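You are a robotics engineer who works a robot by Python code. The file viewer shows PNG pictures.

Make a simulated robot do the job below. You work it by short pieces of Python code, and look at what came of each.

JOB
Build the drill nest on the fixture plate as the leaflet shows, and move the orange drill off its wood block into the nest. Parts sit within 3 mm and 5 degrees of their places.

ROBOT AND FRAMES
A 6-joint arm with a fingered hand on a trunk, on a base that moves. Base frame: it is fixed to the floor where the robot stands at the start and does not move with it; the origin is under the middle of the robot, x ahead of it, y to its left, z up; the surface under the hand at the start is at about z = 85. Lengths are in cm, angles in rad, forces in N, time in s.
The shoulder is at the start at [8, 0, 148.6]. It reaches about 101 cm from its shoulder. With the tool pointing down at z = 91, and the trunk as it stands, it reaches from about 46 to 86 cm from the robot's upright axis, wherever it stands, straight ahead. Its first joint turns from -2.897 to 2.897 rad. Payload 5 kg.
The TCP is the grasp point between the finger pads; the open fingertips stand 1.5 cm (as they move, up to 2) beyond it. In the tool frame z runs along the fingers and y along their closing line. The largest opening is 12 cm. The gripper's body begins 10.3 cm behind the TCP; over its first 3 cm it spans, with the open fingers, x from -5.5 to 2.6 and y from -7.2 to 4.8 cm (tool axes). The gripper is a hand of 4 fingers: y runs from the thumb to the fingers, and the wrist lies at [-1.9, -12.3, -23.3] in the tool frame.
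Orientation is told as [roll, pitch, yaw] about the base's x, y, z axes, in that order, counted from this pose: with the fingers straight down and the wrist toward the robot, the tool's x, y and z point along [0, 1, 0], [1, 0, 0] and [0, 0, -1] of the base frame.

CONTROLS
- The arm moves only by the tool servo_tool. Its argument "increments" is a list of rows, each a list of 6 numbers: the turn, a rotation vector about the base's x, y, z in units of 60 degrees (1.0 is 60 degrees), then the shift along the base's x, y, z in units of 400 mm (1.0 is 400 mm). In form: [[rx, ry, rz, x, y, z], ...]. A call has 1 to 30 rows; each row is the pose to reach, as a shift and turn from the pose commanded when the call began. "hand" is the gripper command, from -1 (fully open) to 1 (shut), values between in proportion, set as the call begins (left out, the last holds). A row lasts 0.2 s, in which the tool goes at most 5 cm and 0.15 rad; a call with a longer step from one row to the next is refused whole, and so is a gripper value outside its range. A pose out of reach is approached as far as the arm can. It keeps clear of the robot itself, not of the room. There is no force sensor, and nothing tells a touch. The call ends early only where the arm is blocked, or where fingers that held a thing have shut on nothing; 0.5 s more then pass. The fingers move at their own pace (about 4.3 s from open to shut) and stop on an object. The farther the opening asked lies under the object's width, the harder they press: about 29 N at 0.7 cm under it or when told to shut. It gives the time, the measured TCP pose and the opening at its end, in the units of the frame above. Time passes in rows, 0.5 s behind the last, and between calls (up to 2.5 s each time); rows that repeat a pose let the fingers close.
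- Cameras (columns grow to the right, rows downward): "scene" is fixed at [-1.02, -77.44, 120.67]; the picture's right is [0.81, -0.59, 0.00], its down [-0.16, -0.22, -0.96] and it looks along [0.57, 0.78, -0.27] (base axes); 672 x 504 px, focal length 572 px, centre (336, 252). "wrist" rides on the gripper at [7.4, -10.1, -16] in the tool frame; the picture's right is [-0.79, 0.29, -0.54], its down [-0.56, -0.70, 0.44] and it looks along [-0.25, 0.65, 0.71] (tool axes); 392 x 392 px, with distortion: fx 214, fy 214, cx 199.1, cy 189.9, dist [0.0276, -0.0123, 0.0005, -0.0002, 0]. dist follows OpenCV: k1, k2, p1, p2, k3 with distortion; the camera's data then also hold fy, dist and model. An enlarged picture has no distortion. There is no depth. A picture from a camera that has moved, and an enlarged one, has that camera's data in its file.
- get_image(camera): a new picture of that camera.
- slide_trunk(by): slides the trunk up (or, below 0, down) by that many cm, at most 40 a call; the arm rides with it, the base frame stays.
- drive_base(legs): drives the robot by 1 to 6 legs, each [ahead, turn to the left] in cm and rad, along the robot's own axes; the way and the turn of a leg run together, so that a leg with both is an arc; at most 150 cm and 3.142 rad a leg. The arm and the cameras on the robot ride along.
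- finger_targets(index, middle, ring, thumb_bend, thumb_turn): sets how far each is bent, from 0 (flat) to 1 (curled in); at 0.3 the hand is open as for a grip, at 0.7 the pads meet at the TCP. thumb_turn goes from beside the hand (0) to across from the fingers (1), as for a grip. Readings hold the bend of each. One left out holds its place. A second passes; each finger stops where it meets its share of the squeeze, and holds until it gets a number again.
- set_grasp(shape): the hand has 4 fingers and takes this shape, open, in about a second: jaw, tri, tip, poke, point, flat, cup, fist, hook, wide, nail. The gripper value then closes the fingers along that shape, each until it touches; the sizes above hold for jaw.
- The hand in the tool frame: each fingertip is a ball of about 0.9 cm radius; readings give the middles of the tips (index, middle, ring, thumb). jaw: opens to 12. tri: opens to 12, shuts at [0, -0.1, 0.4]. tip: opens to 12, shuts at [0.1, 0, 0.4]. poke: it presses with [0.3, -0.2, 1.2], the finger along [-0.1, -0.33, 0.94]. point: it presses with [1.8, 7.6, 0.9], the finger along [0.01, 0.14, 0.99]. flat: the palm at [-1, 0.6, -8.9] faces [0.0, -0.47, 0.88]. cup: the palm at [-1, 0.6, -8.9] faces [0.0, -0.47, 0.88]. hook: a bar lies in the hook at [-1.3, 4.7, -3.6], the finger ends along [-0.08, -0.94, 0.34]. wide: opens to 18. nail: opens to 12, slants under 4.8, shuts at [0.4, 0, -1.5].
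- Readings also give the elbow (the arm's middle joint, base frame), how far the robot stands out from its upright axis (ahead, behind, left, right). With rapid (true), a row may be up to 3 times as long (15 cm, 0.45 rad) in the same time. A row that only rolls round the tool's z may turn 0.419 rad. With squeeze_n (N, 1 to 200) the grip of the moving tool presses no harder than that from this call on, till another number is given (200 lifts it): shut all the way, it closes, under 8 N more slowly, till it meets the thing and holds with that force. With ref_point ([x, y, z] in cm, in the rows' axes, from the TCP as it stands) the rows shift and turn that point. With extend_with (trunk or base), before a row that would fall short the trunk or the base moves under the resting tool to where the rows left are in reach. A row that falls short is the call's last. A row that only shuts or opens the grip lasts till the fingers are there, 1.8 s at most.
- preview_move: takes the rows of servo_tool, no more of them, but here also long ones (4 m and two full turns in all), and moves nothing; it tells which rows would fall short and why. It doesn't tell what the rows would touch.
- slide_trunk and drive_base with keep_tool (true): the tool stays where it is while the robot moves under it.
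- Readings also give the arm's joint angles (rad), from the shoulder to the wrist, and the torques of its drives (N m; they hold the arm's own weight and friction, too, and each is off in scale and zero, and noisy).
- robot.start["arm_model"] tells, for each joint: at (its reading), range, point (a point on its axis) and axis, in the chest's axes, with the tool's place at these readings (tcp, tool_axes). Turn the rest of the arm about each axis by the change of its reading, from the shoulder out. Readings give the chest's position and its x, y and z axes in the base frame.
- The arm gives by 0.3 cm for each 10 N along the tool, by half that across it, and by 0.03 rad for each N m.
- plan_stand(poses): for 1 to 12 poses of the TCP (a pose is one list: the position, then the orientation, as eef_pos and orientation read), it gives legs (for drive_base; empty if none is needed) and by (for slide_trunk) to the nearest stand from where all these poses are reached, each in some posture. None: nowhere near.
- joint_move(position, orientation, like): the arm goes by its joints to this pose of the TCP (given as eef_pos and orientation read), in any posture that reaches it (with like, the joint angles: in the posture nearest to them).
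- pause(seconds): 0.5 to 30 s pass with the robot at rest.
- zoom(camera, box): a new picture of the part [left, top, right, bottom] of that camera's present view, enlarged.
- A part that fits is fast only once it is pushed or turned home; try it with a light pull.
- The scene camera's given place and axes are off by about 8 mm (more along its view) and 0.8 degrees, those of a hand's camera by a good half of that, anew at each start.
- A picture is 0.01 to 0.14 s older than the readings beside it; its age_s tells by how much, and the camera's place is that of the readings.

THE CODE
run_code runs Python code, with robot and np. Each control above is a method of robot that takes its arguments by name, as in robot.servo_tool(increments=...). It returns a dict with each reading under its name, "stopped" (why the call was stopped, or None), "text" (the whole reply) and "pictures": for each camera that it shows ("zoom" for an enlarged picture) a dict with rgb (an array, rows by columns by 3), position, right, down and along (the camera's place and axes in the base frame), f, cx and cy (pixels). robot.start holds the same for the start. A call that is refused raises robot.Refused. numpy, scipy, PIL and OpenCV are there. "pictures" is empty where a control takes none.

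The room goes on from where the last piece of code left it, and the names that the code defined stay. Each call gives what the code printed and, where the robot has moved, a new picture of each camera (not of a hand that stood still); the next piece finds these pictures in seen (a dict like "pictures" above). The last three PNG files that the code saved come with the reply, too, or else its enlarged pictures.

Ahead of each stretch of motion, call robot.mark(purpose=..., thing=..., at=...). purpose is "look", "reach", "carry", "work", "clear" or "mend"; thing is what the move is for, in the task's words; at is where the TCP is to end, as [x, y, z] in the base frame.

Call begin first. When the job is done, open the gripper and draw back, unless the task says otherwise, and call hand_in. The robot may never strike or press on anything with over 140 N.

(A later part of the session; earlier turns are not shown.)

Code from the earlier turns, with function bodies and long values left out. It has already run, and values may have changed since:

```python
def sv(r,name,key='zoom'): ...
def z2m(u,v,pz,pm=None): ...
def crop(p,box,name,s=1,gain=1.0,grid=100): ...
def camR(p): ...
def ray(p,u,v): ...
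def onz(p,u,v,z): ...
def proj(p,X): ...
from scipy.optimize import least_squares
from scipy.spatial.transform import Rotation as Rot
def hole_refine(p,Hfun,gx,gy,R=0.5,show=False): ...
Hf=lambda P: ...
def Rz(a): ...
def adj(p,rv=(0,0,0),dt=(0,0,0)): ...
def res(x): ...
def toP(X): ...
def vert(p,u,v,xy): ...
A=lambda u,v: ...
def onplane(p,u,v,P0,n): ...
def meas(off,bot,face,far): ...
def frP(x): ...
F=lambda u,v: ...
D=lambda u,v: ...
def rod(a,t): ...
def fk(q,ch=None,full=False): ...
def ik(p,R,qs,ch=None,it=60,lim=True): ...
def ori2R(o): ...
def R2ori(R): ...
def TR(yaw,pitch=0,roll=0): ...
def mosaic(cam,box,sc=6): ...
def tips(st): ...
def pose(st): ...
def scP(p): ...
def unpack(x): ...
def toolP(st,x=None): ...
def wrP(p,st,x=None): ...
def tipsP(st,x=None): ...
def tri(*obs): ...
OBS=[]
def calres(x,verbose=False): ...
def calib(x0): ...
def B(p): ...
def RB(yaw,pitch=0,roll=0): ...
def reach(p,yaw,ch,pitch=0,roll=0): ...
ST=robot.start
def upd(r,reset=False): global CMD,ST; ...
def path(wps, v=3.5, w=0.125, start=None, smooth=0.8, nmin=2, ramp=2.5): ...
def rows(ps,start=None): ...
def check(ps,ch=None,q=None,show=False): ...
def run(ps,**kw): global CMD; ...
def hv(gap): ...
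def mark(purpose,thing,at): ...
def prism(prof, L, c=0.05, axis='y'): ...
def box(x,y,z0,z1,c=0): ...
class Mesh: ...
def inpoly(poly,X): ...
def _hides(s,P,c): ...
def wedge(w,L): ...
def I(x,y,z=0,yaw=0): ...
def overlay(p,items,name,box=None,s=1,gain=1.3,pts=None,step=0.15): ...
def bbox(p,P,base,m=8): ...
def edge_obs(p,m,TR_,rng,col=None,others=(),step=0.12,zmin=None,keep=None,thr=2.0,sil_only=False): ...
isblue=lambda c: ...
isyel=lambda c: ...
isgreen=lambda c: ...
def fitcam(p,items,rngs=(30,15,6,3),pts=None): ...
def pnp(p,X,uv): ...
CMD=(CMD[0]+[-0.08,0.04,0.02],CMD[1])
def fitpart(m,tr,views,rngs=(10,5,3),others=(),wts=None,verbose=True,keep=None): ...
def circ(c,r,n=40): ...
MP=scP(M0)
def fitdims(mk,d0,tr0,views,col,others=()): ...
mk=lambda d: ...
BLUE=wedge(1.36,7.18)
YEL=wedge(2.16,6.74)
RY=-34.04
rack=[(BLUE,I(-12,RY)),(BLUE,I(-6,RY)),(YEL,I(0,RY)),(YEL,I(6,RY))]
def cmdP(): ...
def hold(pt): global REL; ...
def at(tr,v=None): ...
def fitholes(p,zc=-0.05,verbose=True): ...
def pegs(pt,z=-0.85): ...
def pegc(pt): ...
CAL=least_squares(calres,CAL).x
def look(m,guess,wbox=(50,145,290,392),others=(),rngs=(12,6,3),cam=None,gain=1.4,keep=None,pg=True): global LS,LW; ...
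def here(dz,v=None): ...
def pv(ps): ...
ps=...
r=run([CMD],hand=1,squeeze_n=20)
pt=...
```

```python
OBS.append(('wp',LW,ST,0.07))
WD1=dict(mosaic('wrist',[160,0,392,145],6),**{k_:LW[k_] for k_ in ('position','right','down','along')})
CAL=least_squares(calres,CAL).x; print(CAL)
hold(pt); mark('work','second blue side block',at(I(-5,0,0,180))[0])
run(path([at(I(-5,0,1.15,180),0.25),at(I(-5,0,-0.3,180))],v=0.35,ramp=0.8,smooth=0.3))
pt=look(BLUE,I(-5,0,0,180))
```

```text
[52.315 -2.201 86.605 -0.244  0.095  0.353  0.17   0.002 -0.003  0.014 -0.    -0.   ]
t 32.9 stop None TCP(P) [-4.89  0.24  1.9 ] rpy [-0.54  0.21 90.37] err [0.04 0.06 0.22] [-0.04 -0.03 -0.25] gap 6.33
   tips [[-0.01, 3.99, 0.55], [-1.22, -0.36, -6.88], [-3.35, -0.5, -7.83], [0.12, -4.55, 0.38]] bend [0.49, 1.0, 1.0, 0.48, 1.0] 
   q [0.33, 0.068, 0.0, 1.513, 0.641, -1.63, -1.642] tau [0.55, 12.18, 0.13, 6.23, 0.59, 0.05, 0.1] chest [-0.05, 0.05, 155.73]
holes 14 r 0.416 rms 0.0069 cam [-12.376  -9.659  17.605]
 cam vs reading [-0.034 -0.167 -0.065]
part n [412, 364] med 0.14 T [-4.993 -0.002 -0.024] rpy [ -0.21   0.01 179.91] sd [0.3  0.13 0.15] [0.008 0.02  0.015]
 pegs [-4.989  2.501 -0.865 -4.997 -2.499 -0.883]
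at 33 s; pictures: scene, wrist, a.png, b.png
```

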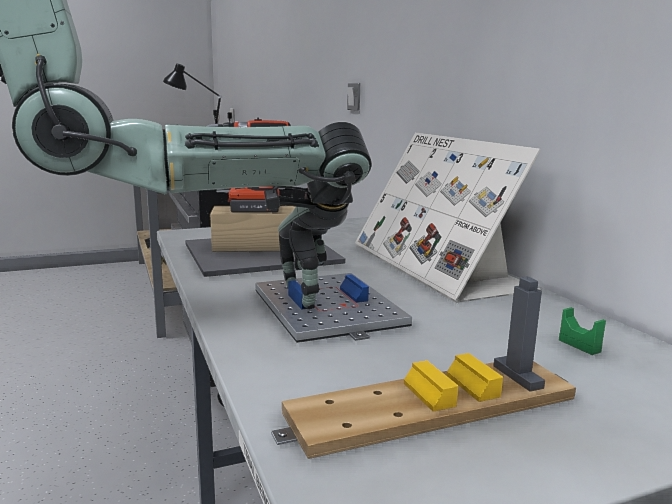

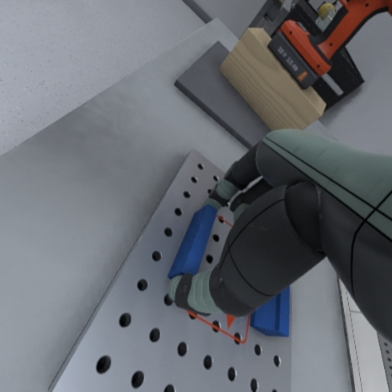

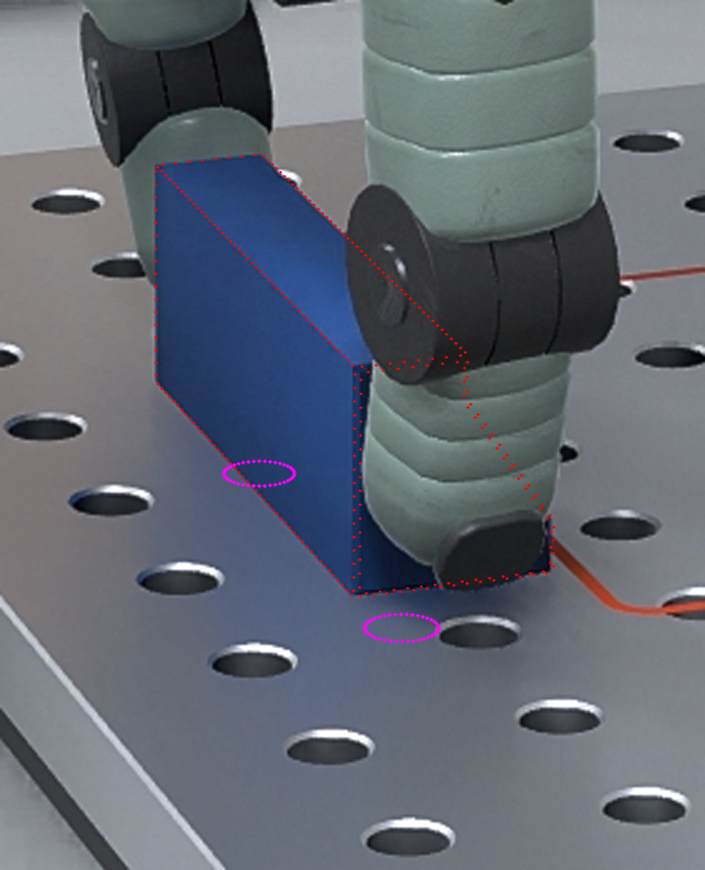

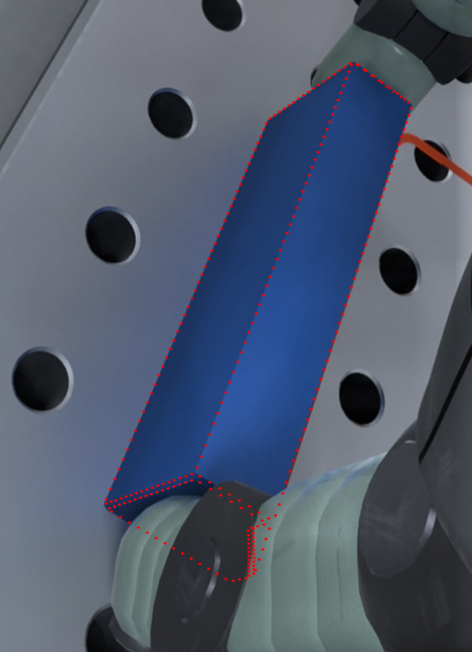

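```python
placed=[(BLUE,I(5,0)),(BLUE,I(-5,0,0,180))]
g=B([-0.15,RY,1.85])
ps=path([here(4.8,2),(B([-0.15,RY,6.5]),RB(90)),(g,RB(90),1.6)],v=4.2,smooth=0.9)
ps2=path([(B([-0.15,RY,6]),RB(90)),(B([1,-19,6.5]),RB(45)),(B([0,-7.4,5.5]),RB(0)),(B([0,-7.4,1.5]),RB(0))],start=ps[-1])
check(ps+ps2); check(ps2[-6:],show=True); r=pv(ps+ps2)
```

```text
rows 35 margins [1.92 0.99 0.57 2.21 0.08 0.69]
[ 49.9 -13.6  92.5] [-0. -0.  2.] [ 0.5  -0.1   0.    1.82  0.34 -1.16 -0.59] elb [  8.   0. 115.] wr [ 38. -16. 116.]
[ 50.1 -11.8  92.3] [-0. -0. -5.] [ 0.4  -0.14  0.    1.84  0.22 -1.09 -0.36] elb [  6.   1. 115.] wr [ 38. -13. 116.]
[ 50.4 -10.1  91.9] [ -0.  -0. -11.] [ 0.31 -0.16  0.    1.85  0.08 -1.05 -0.13] elb [  5.   1. 115.] wr [ 38. -10. 115.]
[50.5 -9.4 90.3] [ -0.  -0. -14.] [ 0.27 -0.16  0.    1.81  0.02 -1.   -0.04] elb [  5.   1. 115.] wr [ 38.  -8. 114.]
[50.5 -9.4 88.7] [ -0.  -0. -14.] [ 0.27 -0.16  0.    1.76  0.02 -0.95 -0.03] elb [  5.   1. 115.] wr [ 38.  -8. 112.]
[50.5 -9.4 88.1] [ -0.  -0. -14.] [ 0.27 -0.16  0.    1.74  0.02 -0.93 -0.03] elb [  5.   1. 115.] wr [ 38.  -8. 111.]
rows 6 margins [2.37 0.99 0.71 2.52 0.85 2.41]
every row is in reach
fingertips at the last pose, as now bent (base frame): [[54.4, -10.4, 87.7], [49.9, -10.5, 95.1], [49.2, -12.5, 96.0], [46.2, -8.2, 87.8]]
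at 33 s; pictures: scene, wrist
```

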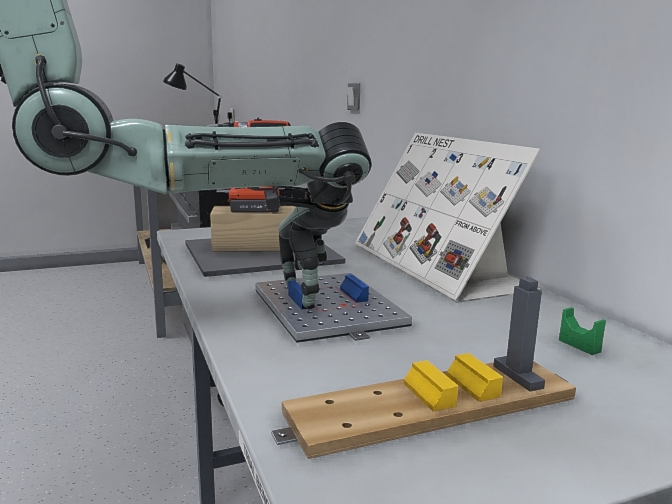

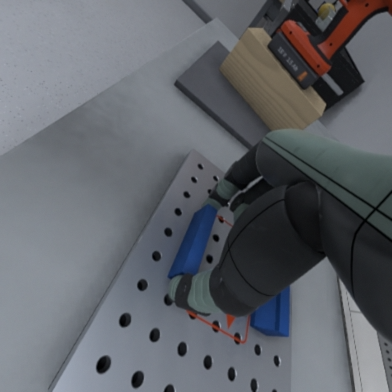

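```python
mark('clear','second blue side block',here(4.8)[0])
run([here(0.25)]*3,hand=hv(9.0))
mark('reach','yellow end block',g)
ps=path([here(4.6,2),(B([-0.15,RY,6.5]),RB(90)),(g,RB(90),1.6)],v=4.2,smooth=0.9)
if check(ps): run(ps)
W5=mosaic('wrist',[100,150,300,345],6); S5=mosaic('scene',[380,335,492,419])
overlay(wrP(W5,ST),rack[2:],'a.png',pts=tipsP(ST),s=0.7); overlay(scP(S5),rack[2:3],'b.png',pts=tipsP(ST),s=1.2)
```

```text
t 34.0 stop None TCP(P) [-4.89  0.24  1.93] rpy [-0.49  0.27 90.37] err [ 0.04  0.06 -0.  ] [-0.09  0.04 -0.25] gap 8.24
   tips [[0.0, 5.03, 0.56], [-1.13, -0.33, -6.46], [-3.34, -0.68, -7.55], [0.06, -5.31, 0.39]] bend [0.42, 0.98, 1.0, 0.42, 1.0] 
   q [0.33, 0.068, 0.0, 1.518, 0.641, -1.632, -1.641] tau [1.1, 12.38, 0.67, 7.99, 1.29, -0.19, 0.13] chest [-0.0, 0.0, 155.7]
rows 16 margins [1.92 1.22 0.58 2.21 0.08 0.69]
t 37.7 stop None TCP(P) [ -0.03 -34.26   1.86] rpy [ 0.03  0.1  89.97] err [ 0.06 -0.25  0.01] [-0.09  0.05 -0.03] gap 9.03
   tips [[-0.01, 5.46, 0.46], [-1.26, -0.42, -5.56], [-3.33, -0.85, -6.62], [0.05, -5.51, 0.41]] bend [0.39, 0.93, 0.95, 0.4, 0.99] 
   q [0.939, 0.651, 0.0, 0.62, 0.483, -1.703, -2.307] tau [-0.29, 23.63, 0.5, 6.93, 0.79, -0.88, 0.33] chest [0.01, -0.02, 155.7]
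at 38 s; pictures: scene, wrist, a.png, b.png
```

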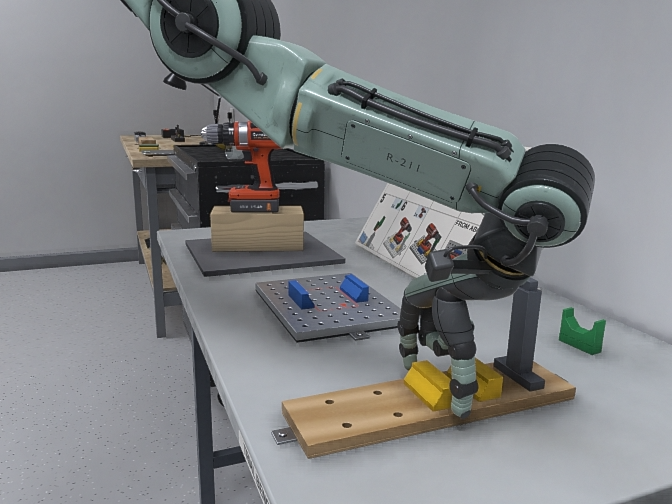

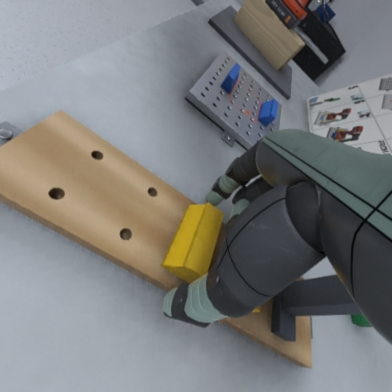

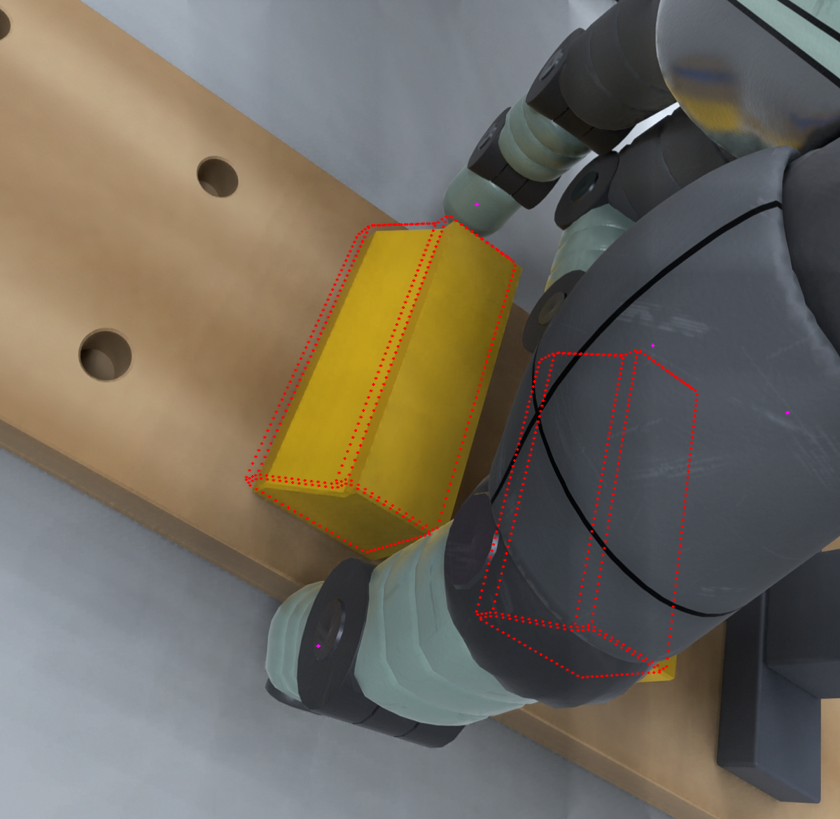

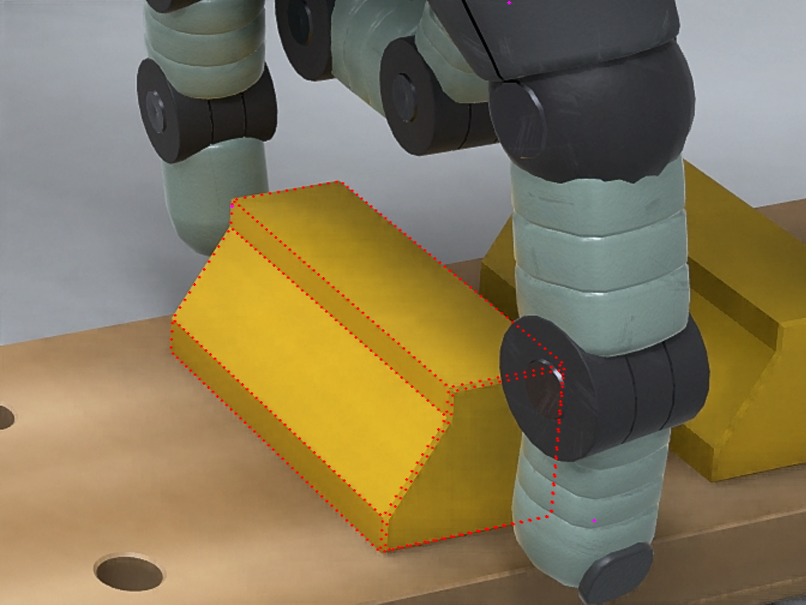

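```python
SD1=scP(mosaic('scene',[192,112,304,222]))
r=run([CMD],hand=1,squeeze_n=20)
hold(I(0,RY+0.1,0.08))
ps=path([at(I(0,RY+0.1,1.5),0.8),at(I(0,RY+0.1,3.9),1.8),at(I(1,-20,4.6,-45)),at(I(0,-7.7,4.0,-90)),at(I(0,-7.5,1.5,-90),1.6)],v=4,w=0.135,smooth=0.9,ramp=1.8)
if 5.6<r['finger_gap']<6.9 and check(ps):
    mark('carry','yellow end block',at(I(0,-7.5,0,-90))[0])
    run(ps)
    pt=look(YEL,I(0,-7.5,1.5,-90),rngs=(20,10,5,3),wbox=(20,50,260,340))
```

```text
t 39.6 stop None TCP(P) [ -0.25 -34.11   1.86] rpy [ 0.03  0.04 89.97] err [-0.12 -0.05  0.01] [-0.03  0.04 -0.03] gap 6.03
   tips [[0.01, 3.86, 0.53], [-1.16, -0.42, -6.17], [-3.3, -0.79, -7.07], [0.02, -4.24, 0.5]] bend [0.49, 0.96, 0.98, 0.49, 1.0] 
   q [0.939, 0.649, 0.0, 0.621, 0.483, -1.703, -2.307] tau [1.09, 24.59, 0.17, 6.68, 0.77, -0.9, 0.19] chest [0.01, 0.0, 155.7]
rows 19 margins [1.92 0.98 0.59 2.22 0.16 0.7 ]
t 43.9 stop None TCP(P) [-0.16 -7.22  3.45] rpy [-0.15 -0.03  0.19] err [-0.03  0.14  0.18] [-0.16  0.01  0.19] gap 6.03
   tips [[-0.01, 3.89, 0.53], [-1.2, -0.29, -6.99], [-3.38, -0.5, -7.8], [0.02, -4.24, 0.5]] bend [0.49, 1.0, 1.0, 0.49, 1.0] 
   q [0.265, -0.168, 0.0, 1.806, 0.016, -0.993, -0.028] tau [0.83, 8.85, 0.64, 9.84, 0.17, 1.24, 0.09] chest [-0.0, 0.0, 155.7]
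holes 14 r 0.416 rms 0.0067 cam [-9.981  0.157 19.115]
 cam vs reading [-0.052  0.002 -0.12 ]
part n [606, 433] med 0.14 T [-0.169 -7.527  1.518] rpy [  0.35  -0.62 -89.9 ] sd [0.13 0.13 0.08] [0.01  0.005 0.004]
 pegs [-2.664 -7.541  0.653  2.336 -7.532  0.684]
at 44 s; pictures: scene, wrist, a.png, b.png
```

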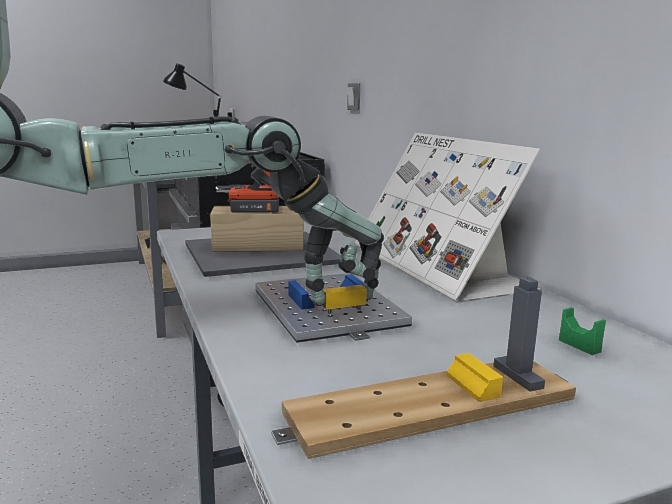

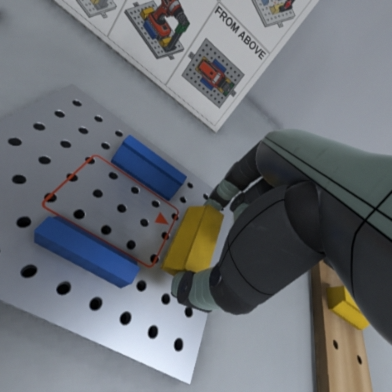

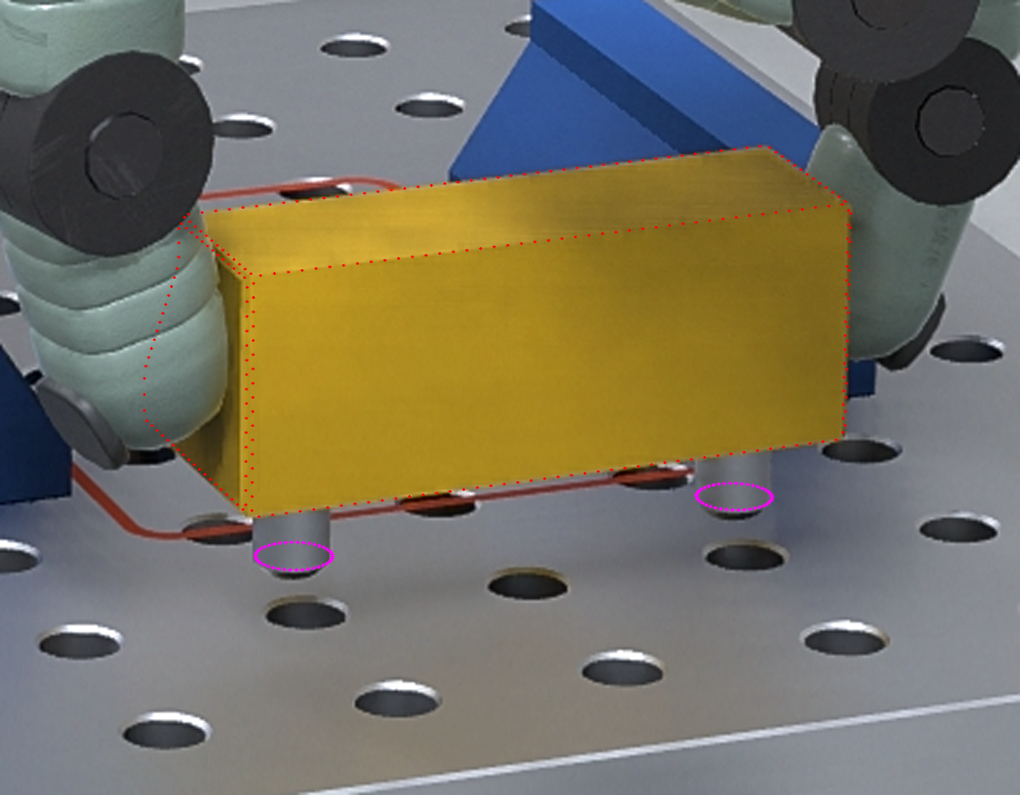

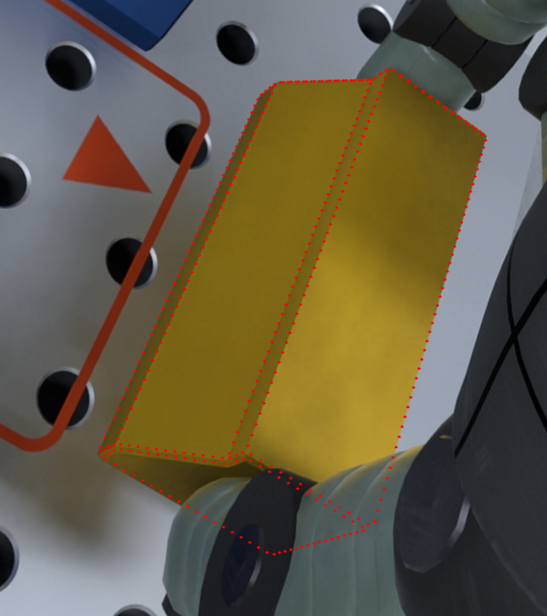

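```python
OBS.append(('wp',LW,ST,0.07))
hold(pt); mark('work','yellow end block',at(I(0,-7.5,0,-90))[0])
run(path([at(I(0,-7.5,1.15,-90),0.3),at(I(0,-7.5,-0.3,-90))],v=0.35,ramp=0.8,smooth=0.3))
pt=look(YEL,I(0,-7.5,0,-90),wbox=(20,50,260,340))
```

```text
t 45.6 stop None TCP(P) [ 0.16 -7.36  1.78] rpy [ 0.53  0.32 -0.16] err [ 0.07 -0.04  0.33] [-0.09 -0.01 -0.05] gap 6.03
   tips [[0.01, 3.95, 0.52], [-1.2, -0.29, -6.99], [-3.38, -0.5, -7.8], [0.02, -4.24, 0.5]] bend [0.5, 1.0, 1.0, 0.49, 1.0] 
   q [0.272, -0.157, 0.0, 1.749, 0.028, -0.953, -0.03] tau [1.74, 7.07, -0.24, 6.49, -0.51, 0.96, -0.04] chest [-0.0, 0.04, 155.67]
holes 14 r 0.417 rms 0.0062 cam [-9.63  -0.014 17.673]
 cam vs reading [-0.161  0.099 -0.038]
part n [624, 431] med 0.13 T [ 0.044 -7.527 -0.003] rpy [  0.09   0.1  -90.08] sd [0.13 0.13 0.08] [0.009 0.005 0.004]
 pegs [-2.455 -7.522 -0.857  2.545 -7.529 -0.849]
at 46 s; pictures: scene, wrist, a.png, b.png
```

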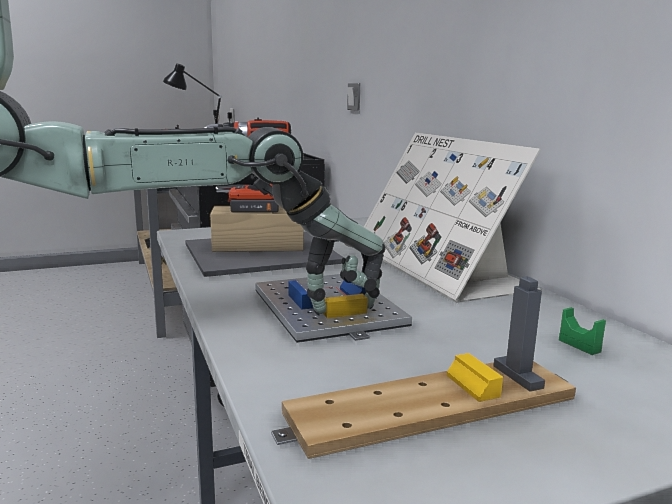

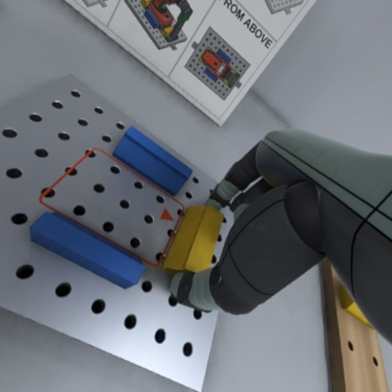

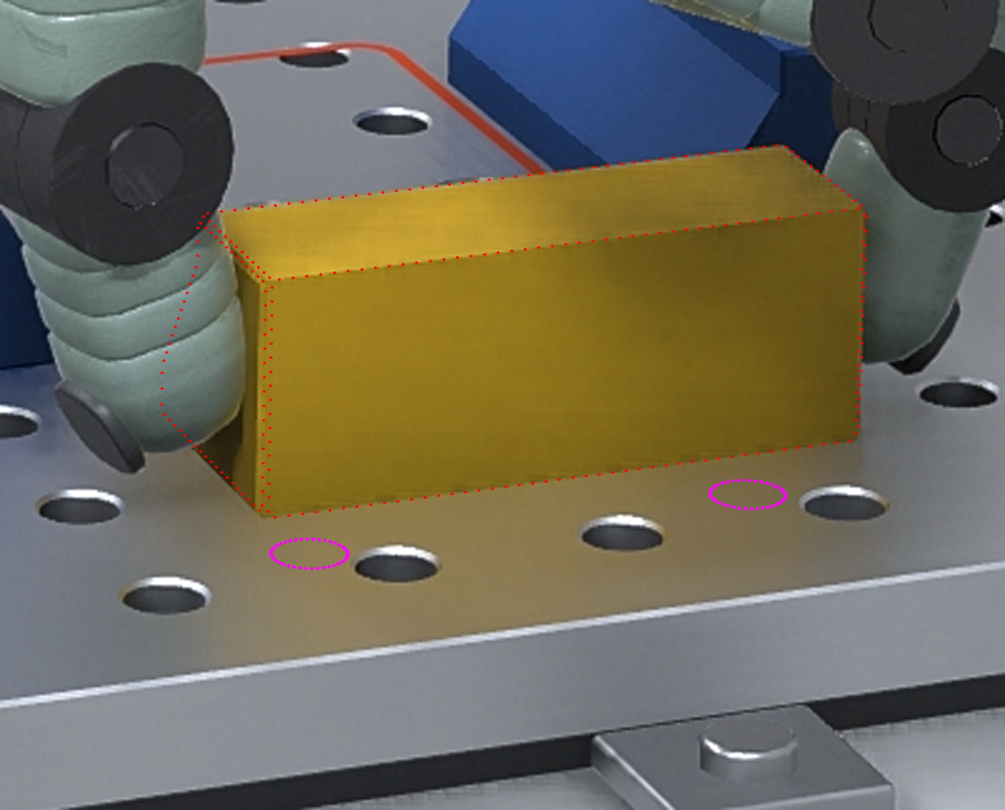

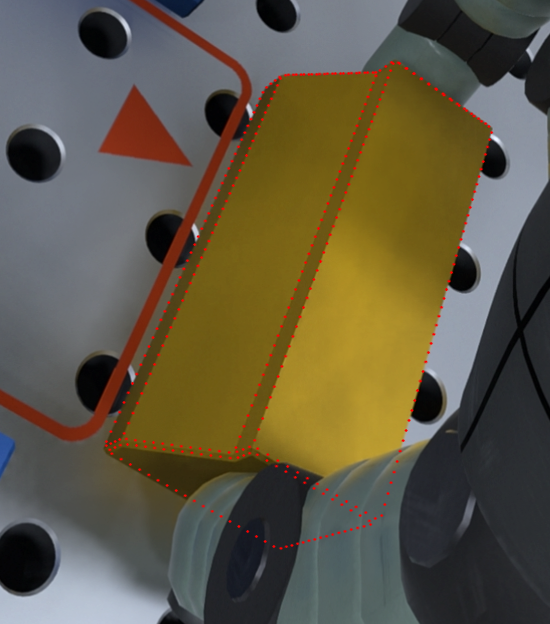

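```python
placed.append((YEL,I(0,-7.5,0,-90)))
HP=np.array([(0,5.5,.5,.9),(.1,6.3,-1.3,1.1),(.4,6.6,-3.8,1.2),(1.4,4.2,-7.5,1.3),(-4.5,4,-8,1.5),(-1.2,3.5,-3.3,1.2),(-3.4,3.2,-3.7,1.2),(0,-5.5,.4,1),(.5,-5.5,-2.5,1.3),(1.3,-5,-6,1.5),(1.4,-4.5,-11,1.5),(-4.5,0,-10,1.5),(1.4,0,-10,1.5),(7.4,-10.1,-16,3)])
def clr(ps,lo,hi,HP=HP):
    T,R,_,_=unpack(CAL); out=[]
    for p,Rt in ps:
        X=(HP[:,:3]@Rt.T+p-T)@R; d=np.linalg.norm(np.maximum(0,np.maximum(np.array(lo)-X,X-np.array(hi))),axis=1)-HP[:,3]; out.append(d.min())
    return np.round(out,1)
g=B([5.75,RY,1.85])
mk_=lambda:path([here(4.4,2),(B([2,-22,6.5]),RB(-62)),(B([5.6,RY,6.3]),RB(-90)),(g,RB(-90),1.6)],v=4.2,w=0.135,smooth=0.9,ramp=2)
c=clr(mk_(),(11,RY-1.3,0),(13,RY+1.3,12.8)); print(c)
if c.min()>1.8 and check(mk_()) and 'every row' in pv(mk_())['text']:
    mark('clear','yellow end block',here(4.6)[0])
    run([here(0.28)]*3,hand=hv(9.0))
    mark('reach','second yellow end block',g)
    run(mk_())
    W5=mosaic('wrist',[100,150,300,345],6); S5=mosaic('scene',[430,330,542,414])
    overlay(wrP(W5,ST),rack[3:],'a.png',pts=tipsP(ST),s=0.7); overlay(scP(S5),rack[3:],'b.png',pts=tipsP(ST),s=1.2)
```

```text
[20.4 20.4 20.3 19.1 17.3 15.5 14.1 12.8 10.6  8.5  6.7  4.9  4.   3.3  3.3  2.9  2.4  2.4  2.4]
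rows 19 margins [2.35 0.99 0.69 2.23 0.55 1.61]
every row is in reach
fingertips at the last pose, as now bent (base frame): [[48.7, -40.4, 88.0], [48.6, -36.1, 95.4], [46.6, -35.3, 96.3], [50.7, -32.6, 88.1]]
t 46.7 stop None TCP(P) [ 0.16 -7.38  1.76] rpy [ 0.53  0.37 -0.27] err [ 0.06 -0.06  0.03] [-0.08  0.04 -0.17] gap 7.71
   tips [[0.0, 4.81, 0.47], [-1.2, -0.38, -6.51], [-3.26, -0.72, -7.41], [-0.01, -5.04, 0.31]] bend [0.43, 0.98, 1.0, 0.45, 1.0] 
   q [0.272, -0.157, 0.0, 1.752, 0.024, -0.955, -0.028] tau [1.4, 8.09, 0.37, 8.81, 0.25, 1.18, 0.09] chest [0.16, 0.03, 155.67]
t 51.0 stop None TCP(P) [  5.67 -34.01   1.94] rpy [  0.03  -0.21 -89.65] err [-0.07  0.05  0.09] [-0.21  0.02  0.35] gap 8.88
   tips [[0.02, 5.38, 0.45], [-1.21, -0.37, -5.63], [-3.33, -0.86, -6.57], [0.02, -5.52, 0.3]] bend [0.39, 0.93, 0.95, 0.41, 0.99] 
   q [0.515, 0.291, 0.0, 1.22, -0.635, -1.358, 1.386] tau [1.37, 18.36, 0.89, 7.95, -1.16, 0.47, 0.03] chest [0.14, 0.05, 155.67]
at 51 s; pictures: scene, wrist, a.png, b.png
```

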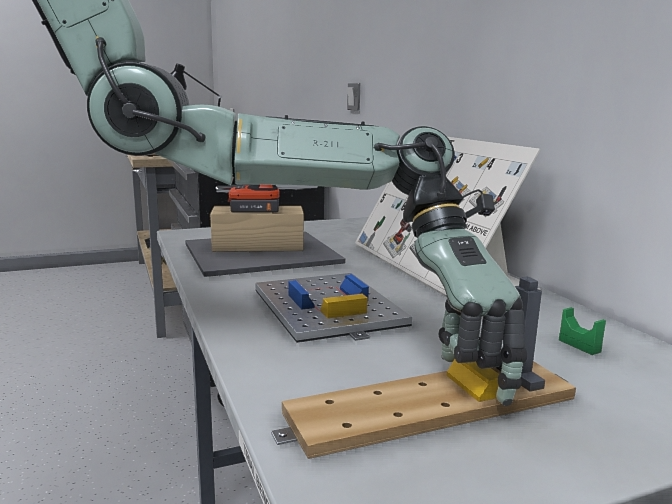

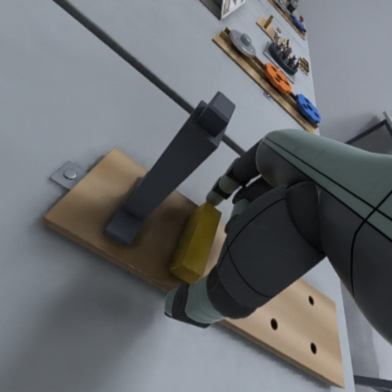

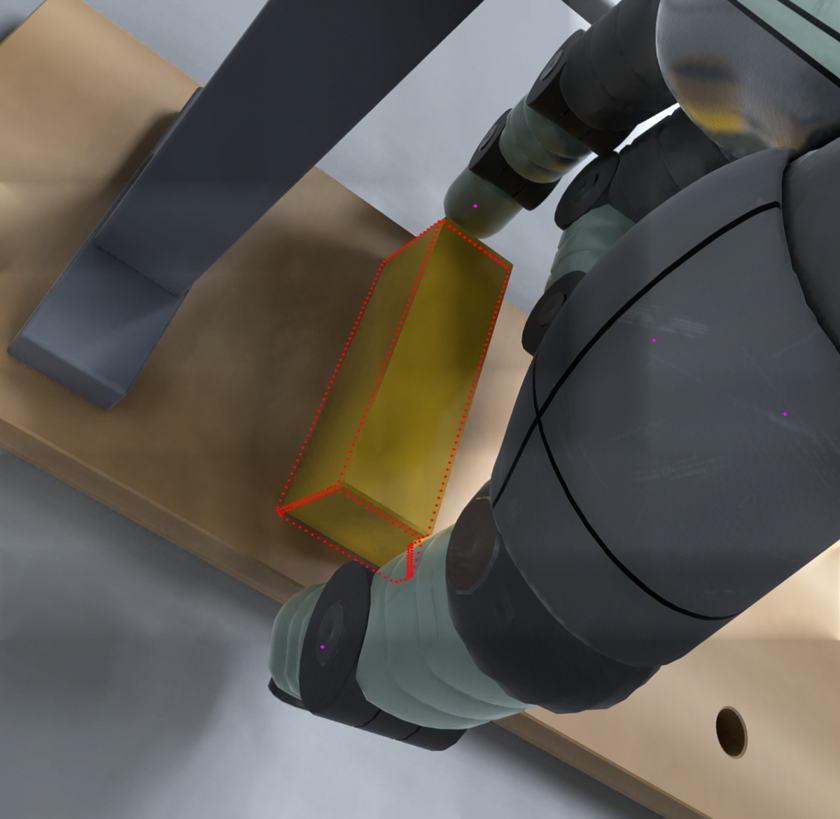

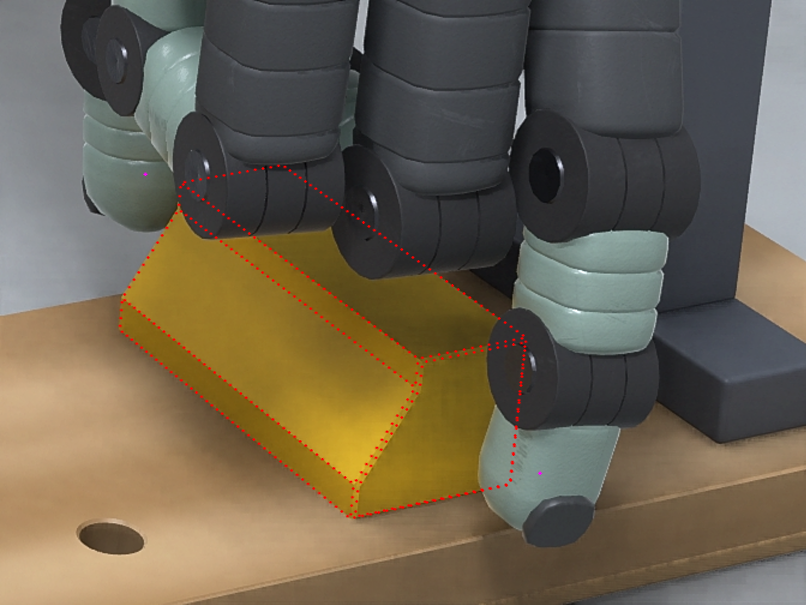

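```python
WPOST=wrP(mosaic('wrist',[35,80,250,300],6),ST)
r=run([CMD],hand=1,squeeze_n=20)
hold(I(6,RY,0.03))
ps=path([at(I(6,RY,1.5),0.8),at(I(5.8,RY,4.0),1.8),at(I(3.3,-22,4.9,20)),at(I(0,7.2,4.6,90)),at(I(0,7.5,1.5,90),1.6)],v=4.2,w=0.135,smooth=0.9,ramp=1.8)
c=clr(ps,(11,RY-1.3,0),(13,RY+1.3,12.8)); print(c)
if 5.6<r['finger_gap']<6.9 and check(ps) and c.min()>1.8 and 'every row' in pv(ps)['text']:
    mark('carry','second yellow end block',at(I(0,7.5,0,90))[0])
    run(ps)
    pt=look(YEL,I(0,7.5,1.5,90),rngs=(20,10,5,3),wbox=(80,120,330,392),others=placed)
```

```text
t 52.9 stop None TCP(P) [  5.65 -34.02   1.91] rpy [  0.03  -0.1  -89.65] err [-0.09  0.04  0.06] [-0.1  -0.    0.35] gap 6.05
   tips [[-0.06, 4.04, 0.51], [-1.18, -0.44, -6.47], [-3.29, -0.82, -7.33], [0.03, -4.14, 0.38]] bend [0.49, 0.98, 0.99, 0.5, 1.0] 
   q [0.515, 0.29, 0.0, 1.22, -0.635, -1.358, 1.384] tau [0.34, 19.0, 0.99, 7.75, -1.24, 0.36, 0.12] chest [0.15, 0.03, 155.67]
[ 2.4  2.4  2.5  3.3  3.1  4.   5.4  8.1 11.3 14.8 18.1 20.8 23.8 27.1 30.4 33.4 34.5 34.6 34.7]
rows 19 margins [2.34 1.04 0.72 2.23 0.55 1.62]
every row is in reach
fingertips at the last pose, as now bent (base frame): [[58.0, 3.9, 89.5], [53.4, 3.8, 96.4], [52.5, 1.8, 97.3], [50.1, 5.8, 89.6]]
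t 57.1 stop None TCP(P) [0.03 7.14 3.34] rpy [ 0.08 -0.09  0.01] err [ 0.   -0.12  0.02] [ 0.05 -0.1   0.01] gap 5.97
   tips [[0.01, 3.88, 0.46], [-1.23, -0.35, -7.01], [-3.3, -0.46, -7.82], [0.03, -4.14, 0.38]] bend [0.49, 1.0, 1.0, 0.5, 1.0] 
   q [-0.173, -0.094, 0.0, 1.731, -0.286, -1.051, 0.485] tau [0.95, 11.07, 0.04, 9.46, -0.38, 1.13, 0.1] chest [0.14, 0.06, 155.67]
holes 12 r 0.416 rms 0.0089 cam [-9.881 14.657 18.978]
 cam vs reading [-0.151  0.173 -0.161]
part n [383, 668] med 0.16 T [0.002 7.564 1.372] rpy [-0.18  0.16 89.84] sd [0.13 0.12 0.1 ] [0.011 0.006 0.004]
 pegs [ 2.504  7.555  0.53  -2.496  7.569  0.514]
at 57 s; pictures: scene, wrist, a.png, b.png
```

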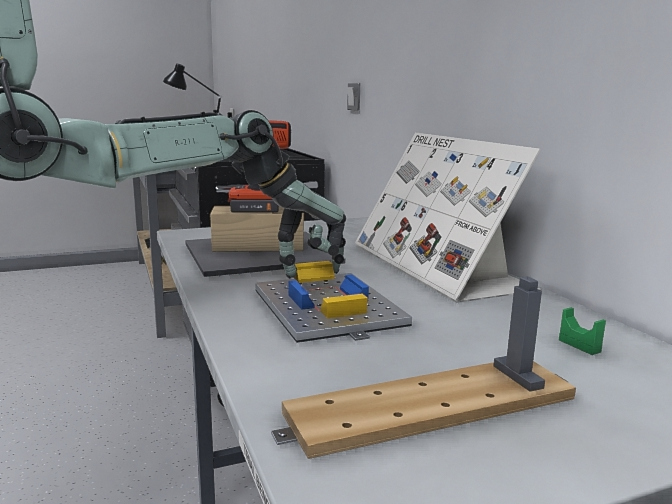

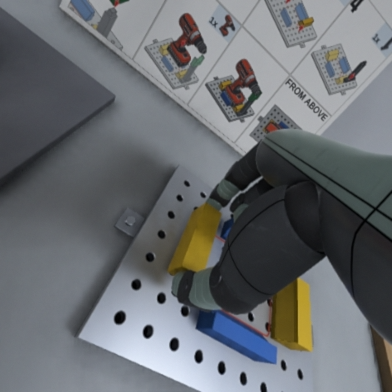

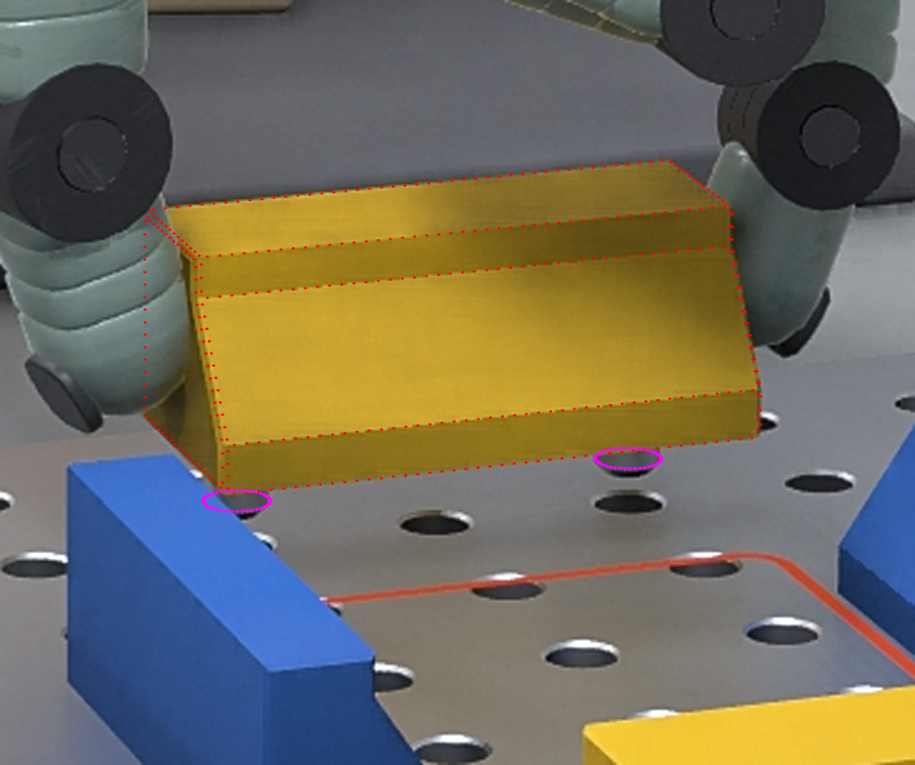

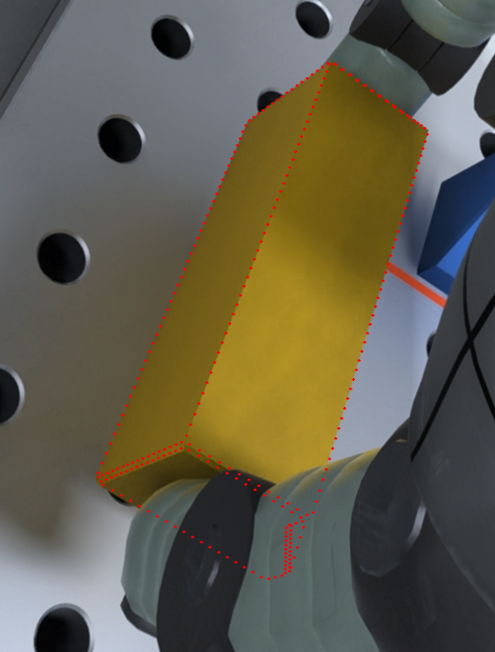

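```python
OBS.append(('wp',LW,ST,0.07))
hold(pt); mark('work','second yellow end block',at(I(0,7.5,0,90))[0])
run(path([at(I(0,7.5,1.15,90),0.3),at(I(0,7.5,-0.3,90))],v=0.35,ramp=0.8,smooth=0.3))
pt=look(YEL,I(0,7.5,0,90),wbox=(80,120,330,392),others=placed)
POST=Mesh(box(2.2,7.0,0,1.2)+box(2.0,2.6,1.2,11.56)+box(1.2,1.8,11.56,12.66))
overlay(WPOST,[(POST,I(12,RY)),rack[3]],'c.png',gain=1.5,s=0.9)
```

```text
t 58.6 stop None TCP(P) [0.02 7.24 1.88] rpy [ 0.19  0.14 -0.1 ] err [0.02 0.05 0.23] [ 0.02 -0.04 -0.26] gap 5.97
   tips [[-0.1, 3.93, 0.52], [-1.23, -0.35, -7.01], [-3.3, -0.46, -7.82], [-0.01, -4.13, 0.37]] bend [0.49, 1.0, 1.0, 0.5, 1.0] 
   q [-0.171, -0.091, 0.0, 1.689, -0.286, -1.014, 0.494] tau [-0.52, 8.61, 0.5, 6.47, -0.01, 0.61, 0.02] chest [0.15, 0.03, 155.67]
holes 8 r 0.417 rms 0.0085 cam [-9.826 14.587 17.66 ]
 cam vs reading [-0.158  0.015 -0.073]
part n [395, 592] med 0.12 T [ 0.001  7.514 -0.003] rpy [ 0.03  0.11 90.05] sd [0.13 0.12 0.09] [0.01  0.005 0.004]
 pegs [ 2.5    7.514 -0.854 -2.5    7.51  -0.851]
at 59 s; pictures: scene, wrist, a.png, b.png, c.png
```

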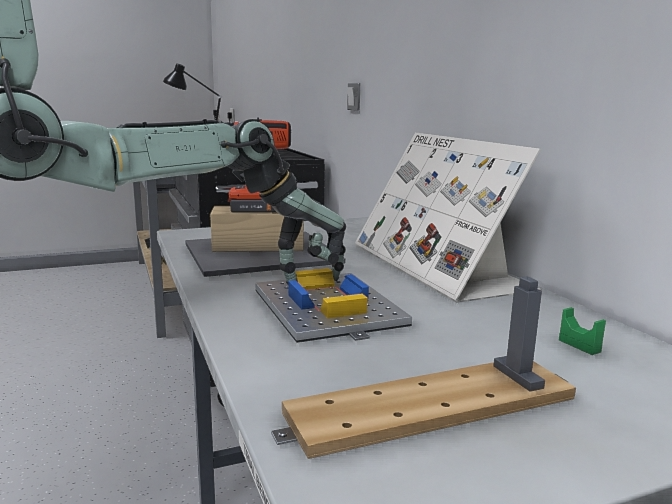

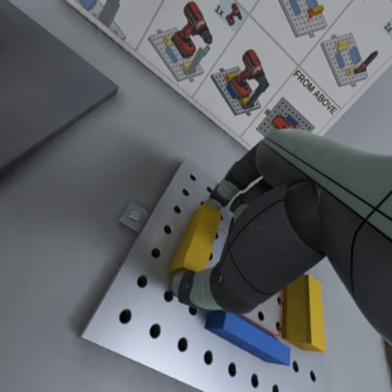

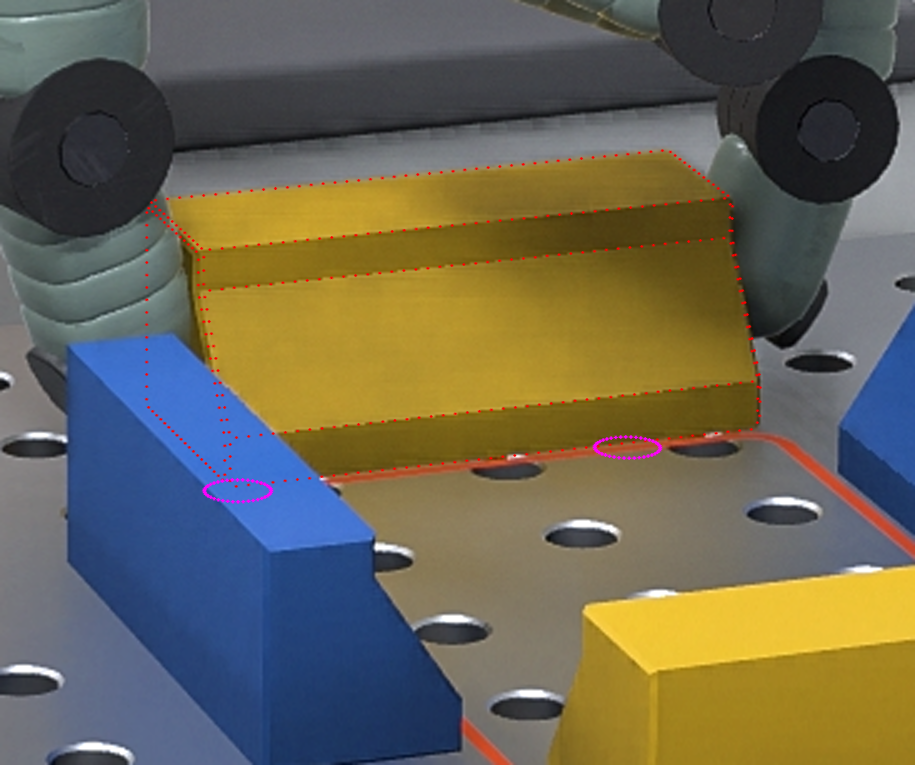

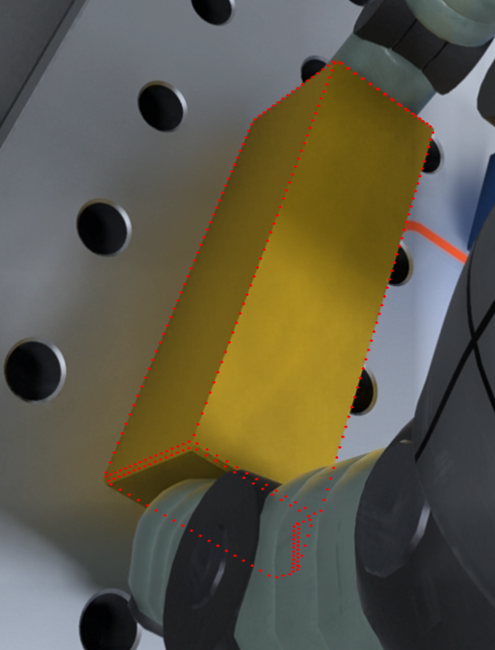

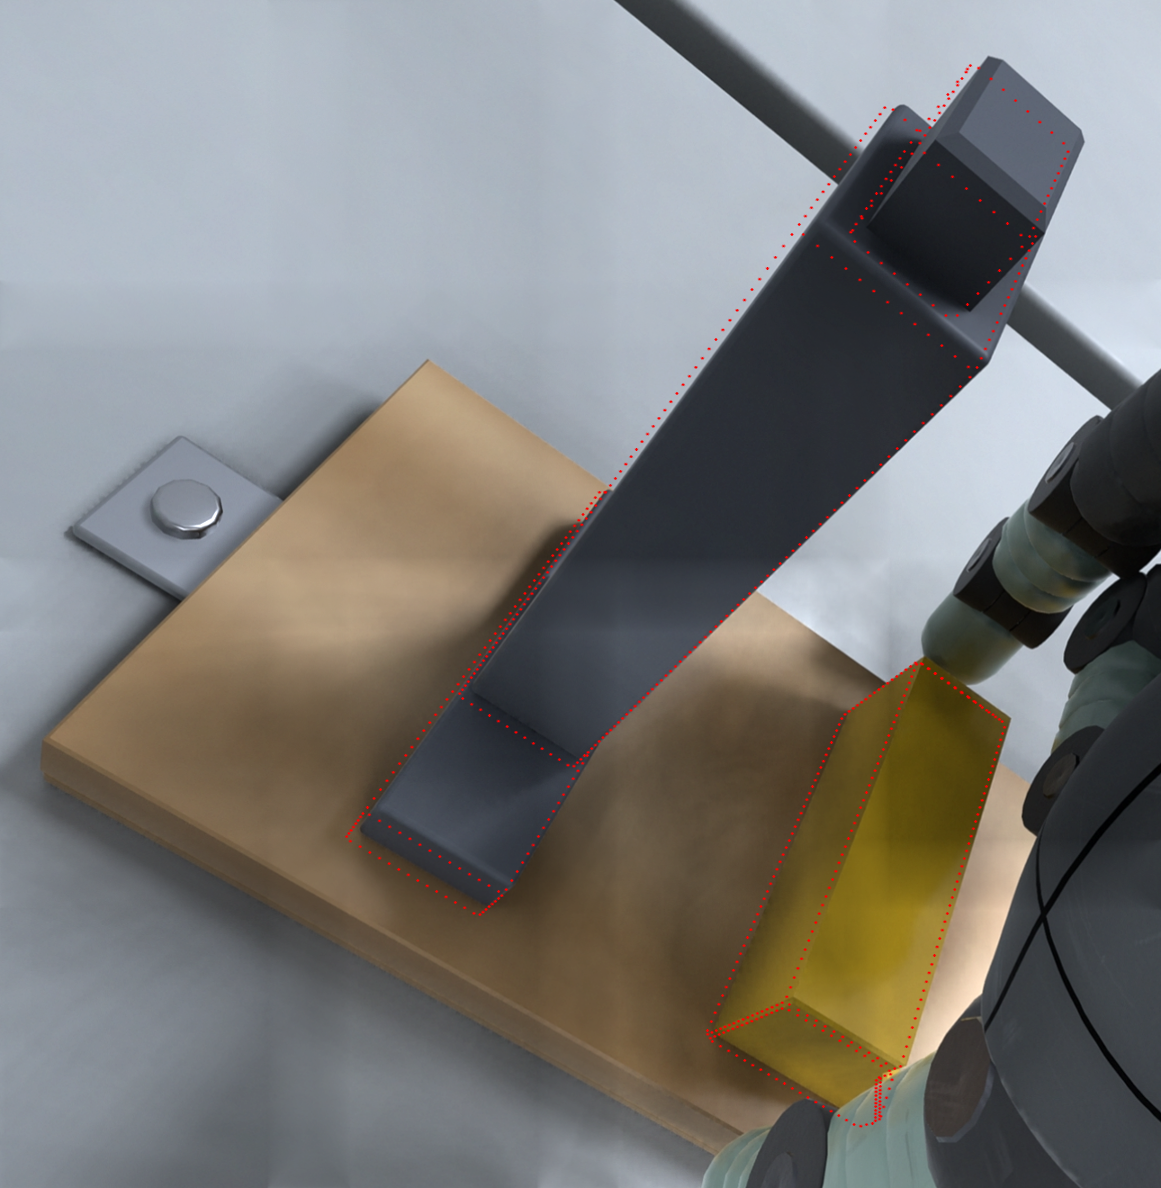

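```python
placed.append((YEL,I(0,7.5,0,90)))
CAL=least_squares(calres,CAL).x; print(CAL)
def zbox(x,y,z0,z1,c=0.06,ct=0.06,x0=0,y0=0):
    a,b=x/2,y/2
    pr=[(-a+c,-b),(a-c,-b),(a,-b+c),(a,b-c),(a-c,b),(-a+c,b),(-a,b-c),(-a,-b+c)] if c>0 else [(-a,-b),(a,-b),(a,b),(-a,b)]
    Rx=Rot.from_rotvec([np.pi/2,0,0]).as_matrix()
    return [f@Rx.T+[x0,y0,(z0+z1)/2] for f in prism(pr,z1-z0,ct)]
mkp=lambda d:Mesh(zbox(d[0],d[1],0,1.2)+zbox(d[2],d[3],1.1,d[4],x0=d[5])+zbox(d[6],d[7],11.2,d[8],0,0.12,x0=d[5]))
RACK=Mesh(zbox(34,9,-1.2,0,0,0.05))
POST=mkp([2.2,7,2,2.6,11.6,0,1.2,1.8,12.8])
w=fitcam(WPOST,[(RACK,I(0,RY)),rack[3],(POST,I(12,RY))],(20,10,5,3))
x,dpost=fitdims(mkp,[2.2,7,2,2.6,11.6,0,1.2,1.8,12.8],[12,RY,0],[MP,w],None,others=[rack[3]])
POST=mkp(dpost)
w=fitcam(w,[(RACK,I(0,RY)),rack[3],(POST,I(x[0],x[1],0,x[2]))],(5,3))
x,dpost=fitdims(mkp,dpost,x,[MP,w],None,others=[rack[3]]); POST=mkp(dpost)
overlay(w,[(POST,I(x[0],x[1],0,x[2])),rack[3],(RACK,I(0,RY))],'a.png',gain=1.5,s=0.8)
overlay(MP,[(POST,I(x[0],x[1],0,x[2]))],'b.png',box=(1960,1020,2360,1780),gain=1.5,s=1.5)
```

```text
[52.324 -2.201 86.617 -0.244  0.121  0.335  0.195  0.003 -0.002  0.014 -0.     0.   ]
fitcam n 848 med 0.41
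[ 11.998 -34.029  -0.042] [ 2.208  6.973  1.987  2.604 11.596  0.001  1.204  1.805 12.805] 0.18 1645
fitcam n 850 med 0.24
[ 11.998 -34.03   -0.069] [ 2.207  6.971  1.986  2.605 11.596  0.001  1.203  1.805 12.804] 0.18 1645
at 59 s; pictures: a.png, b.png
```

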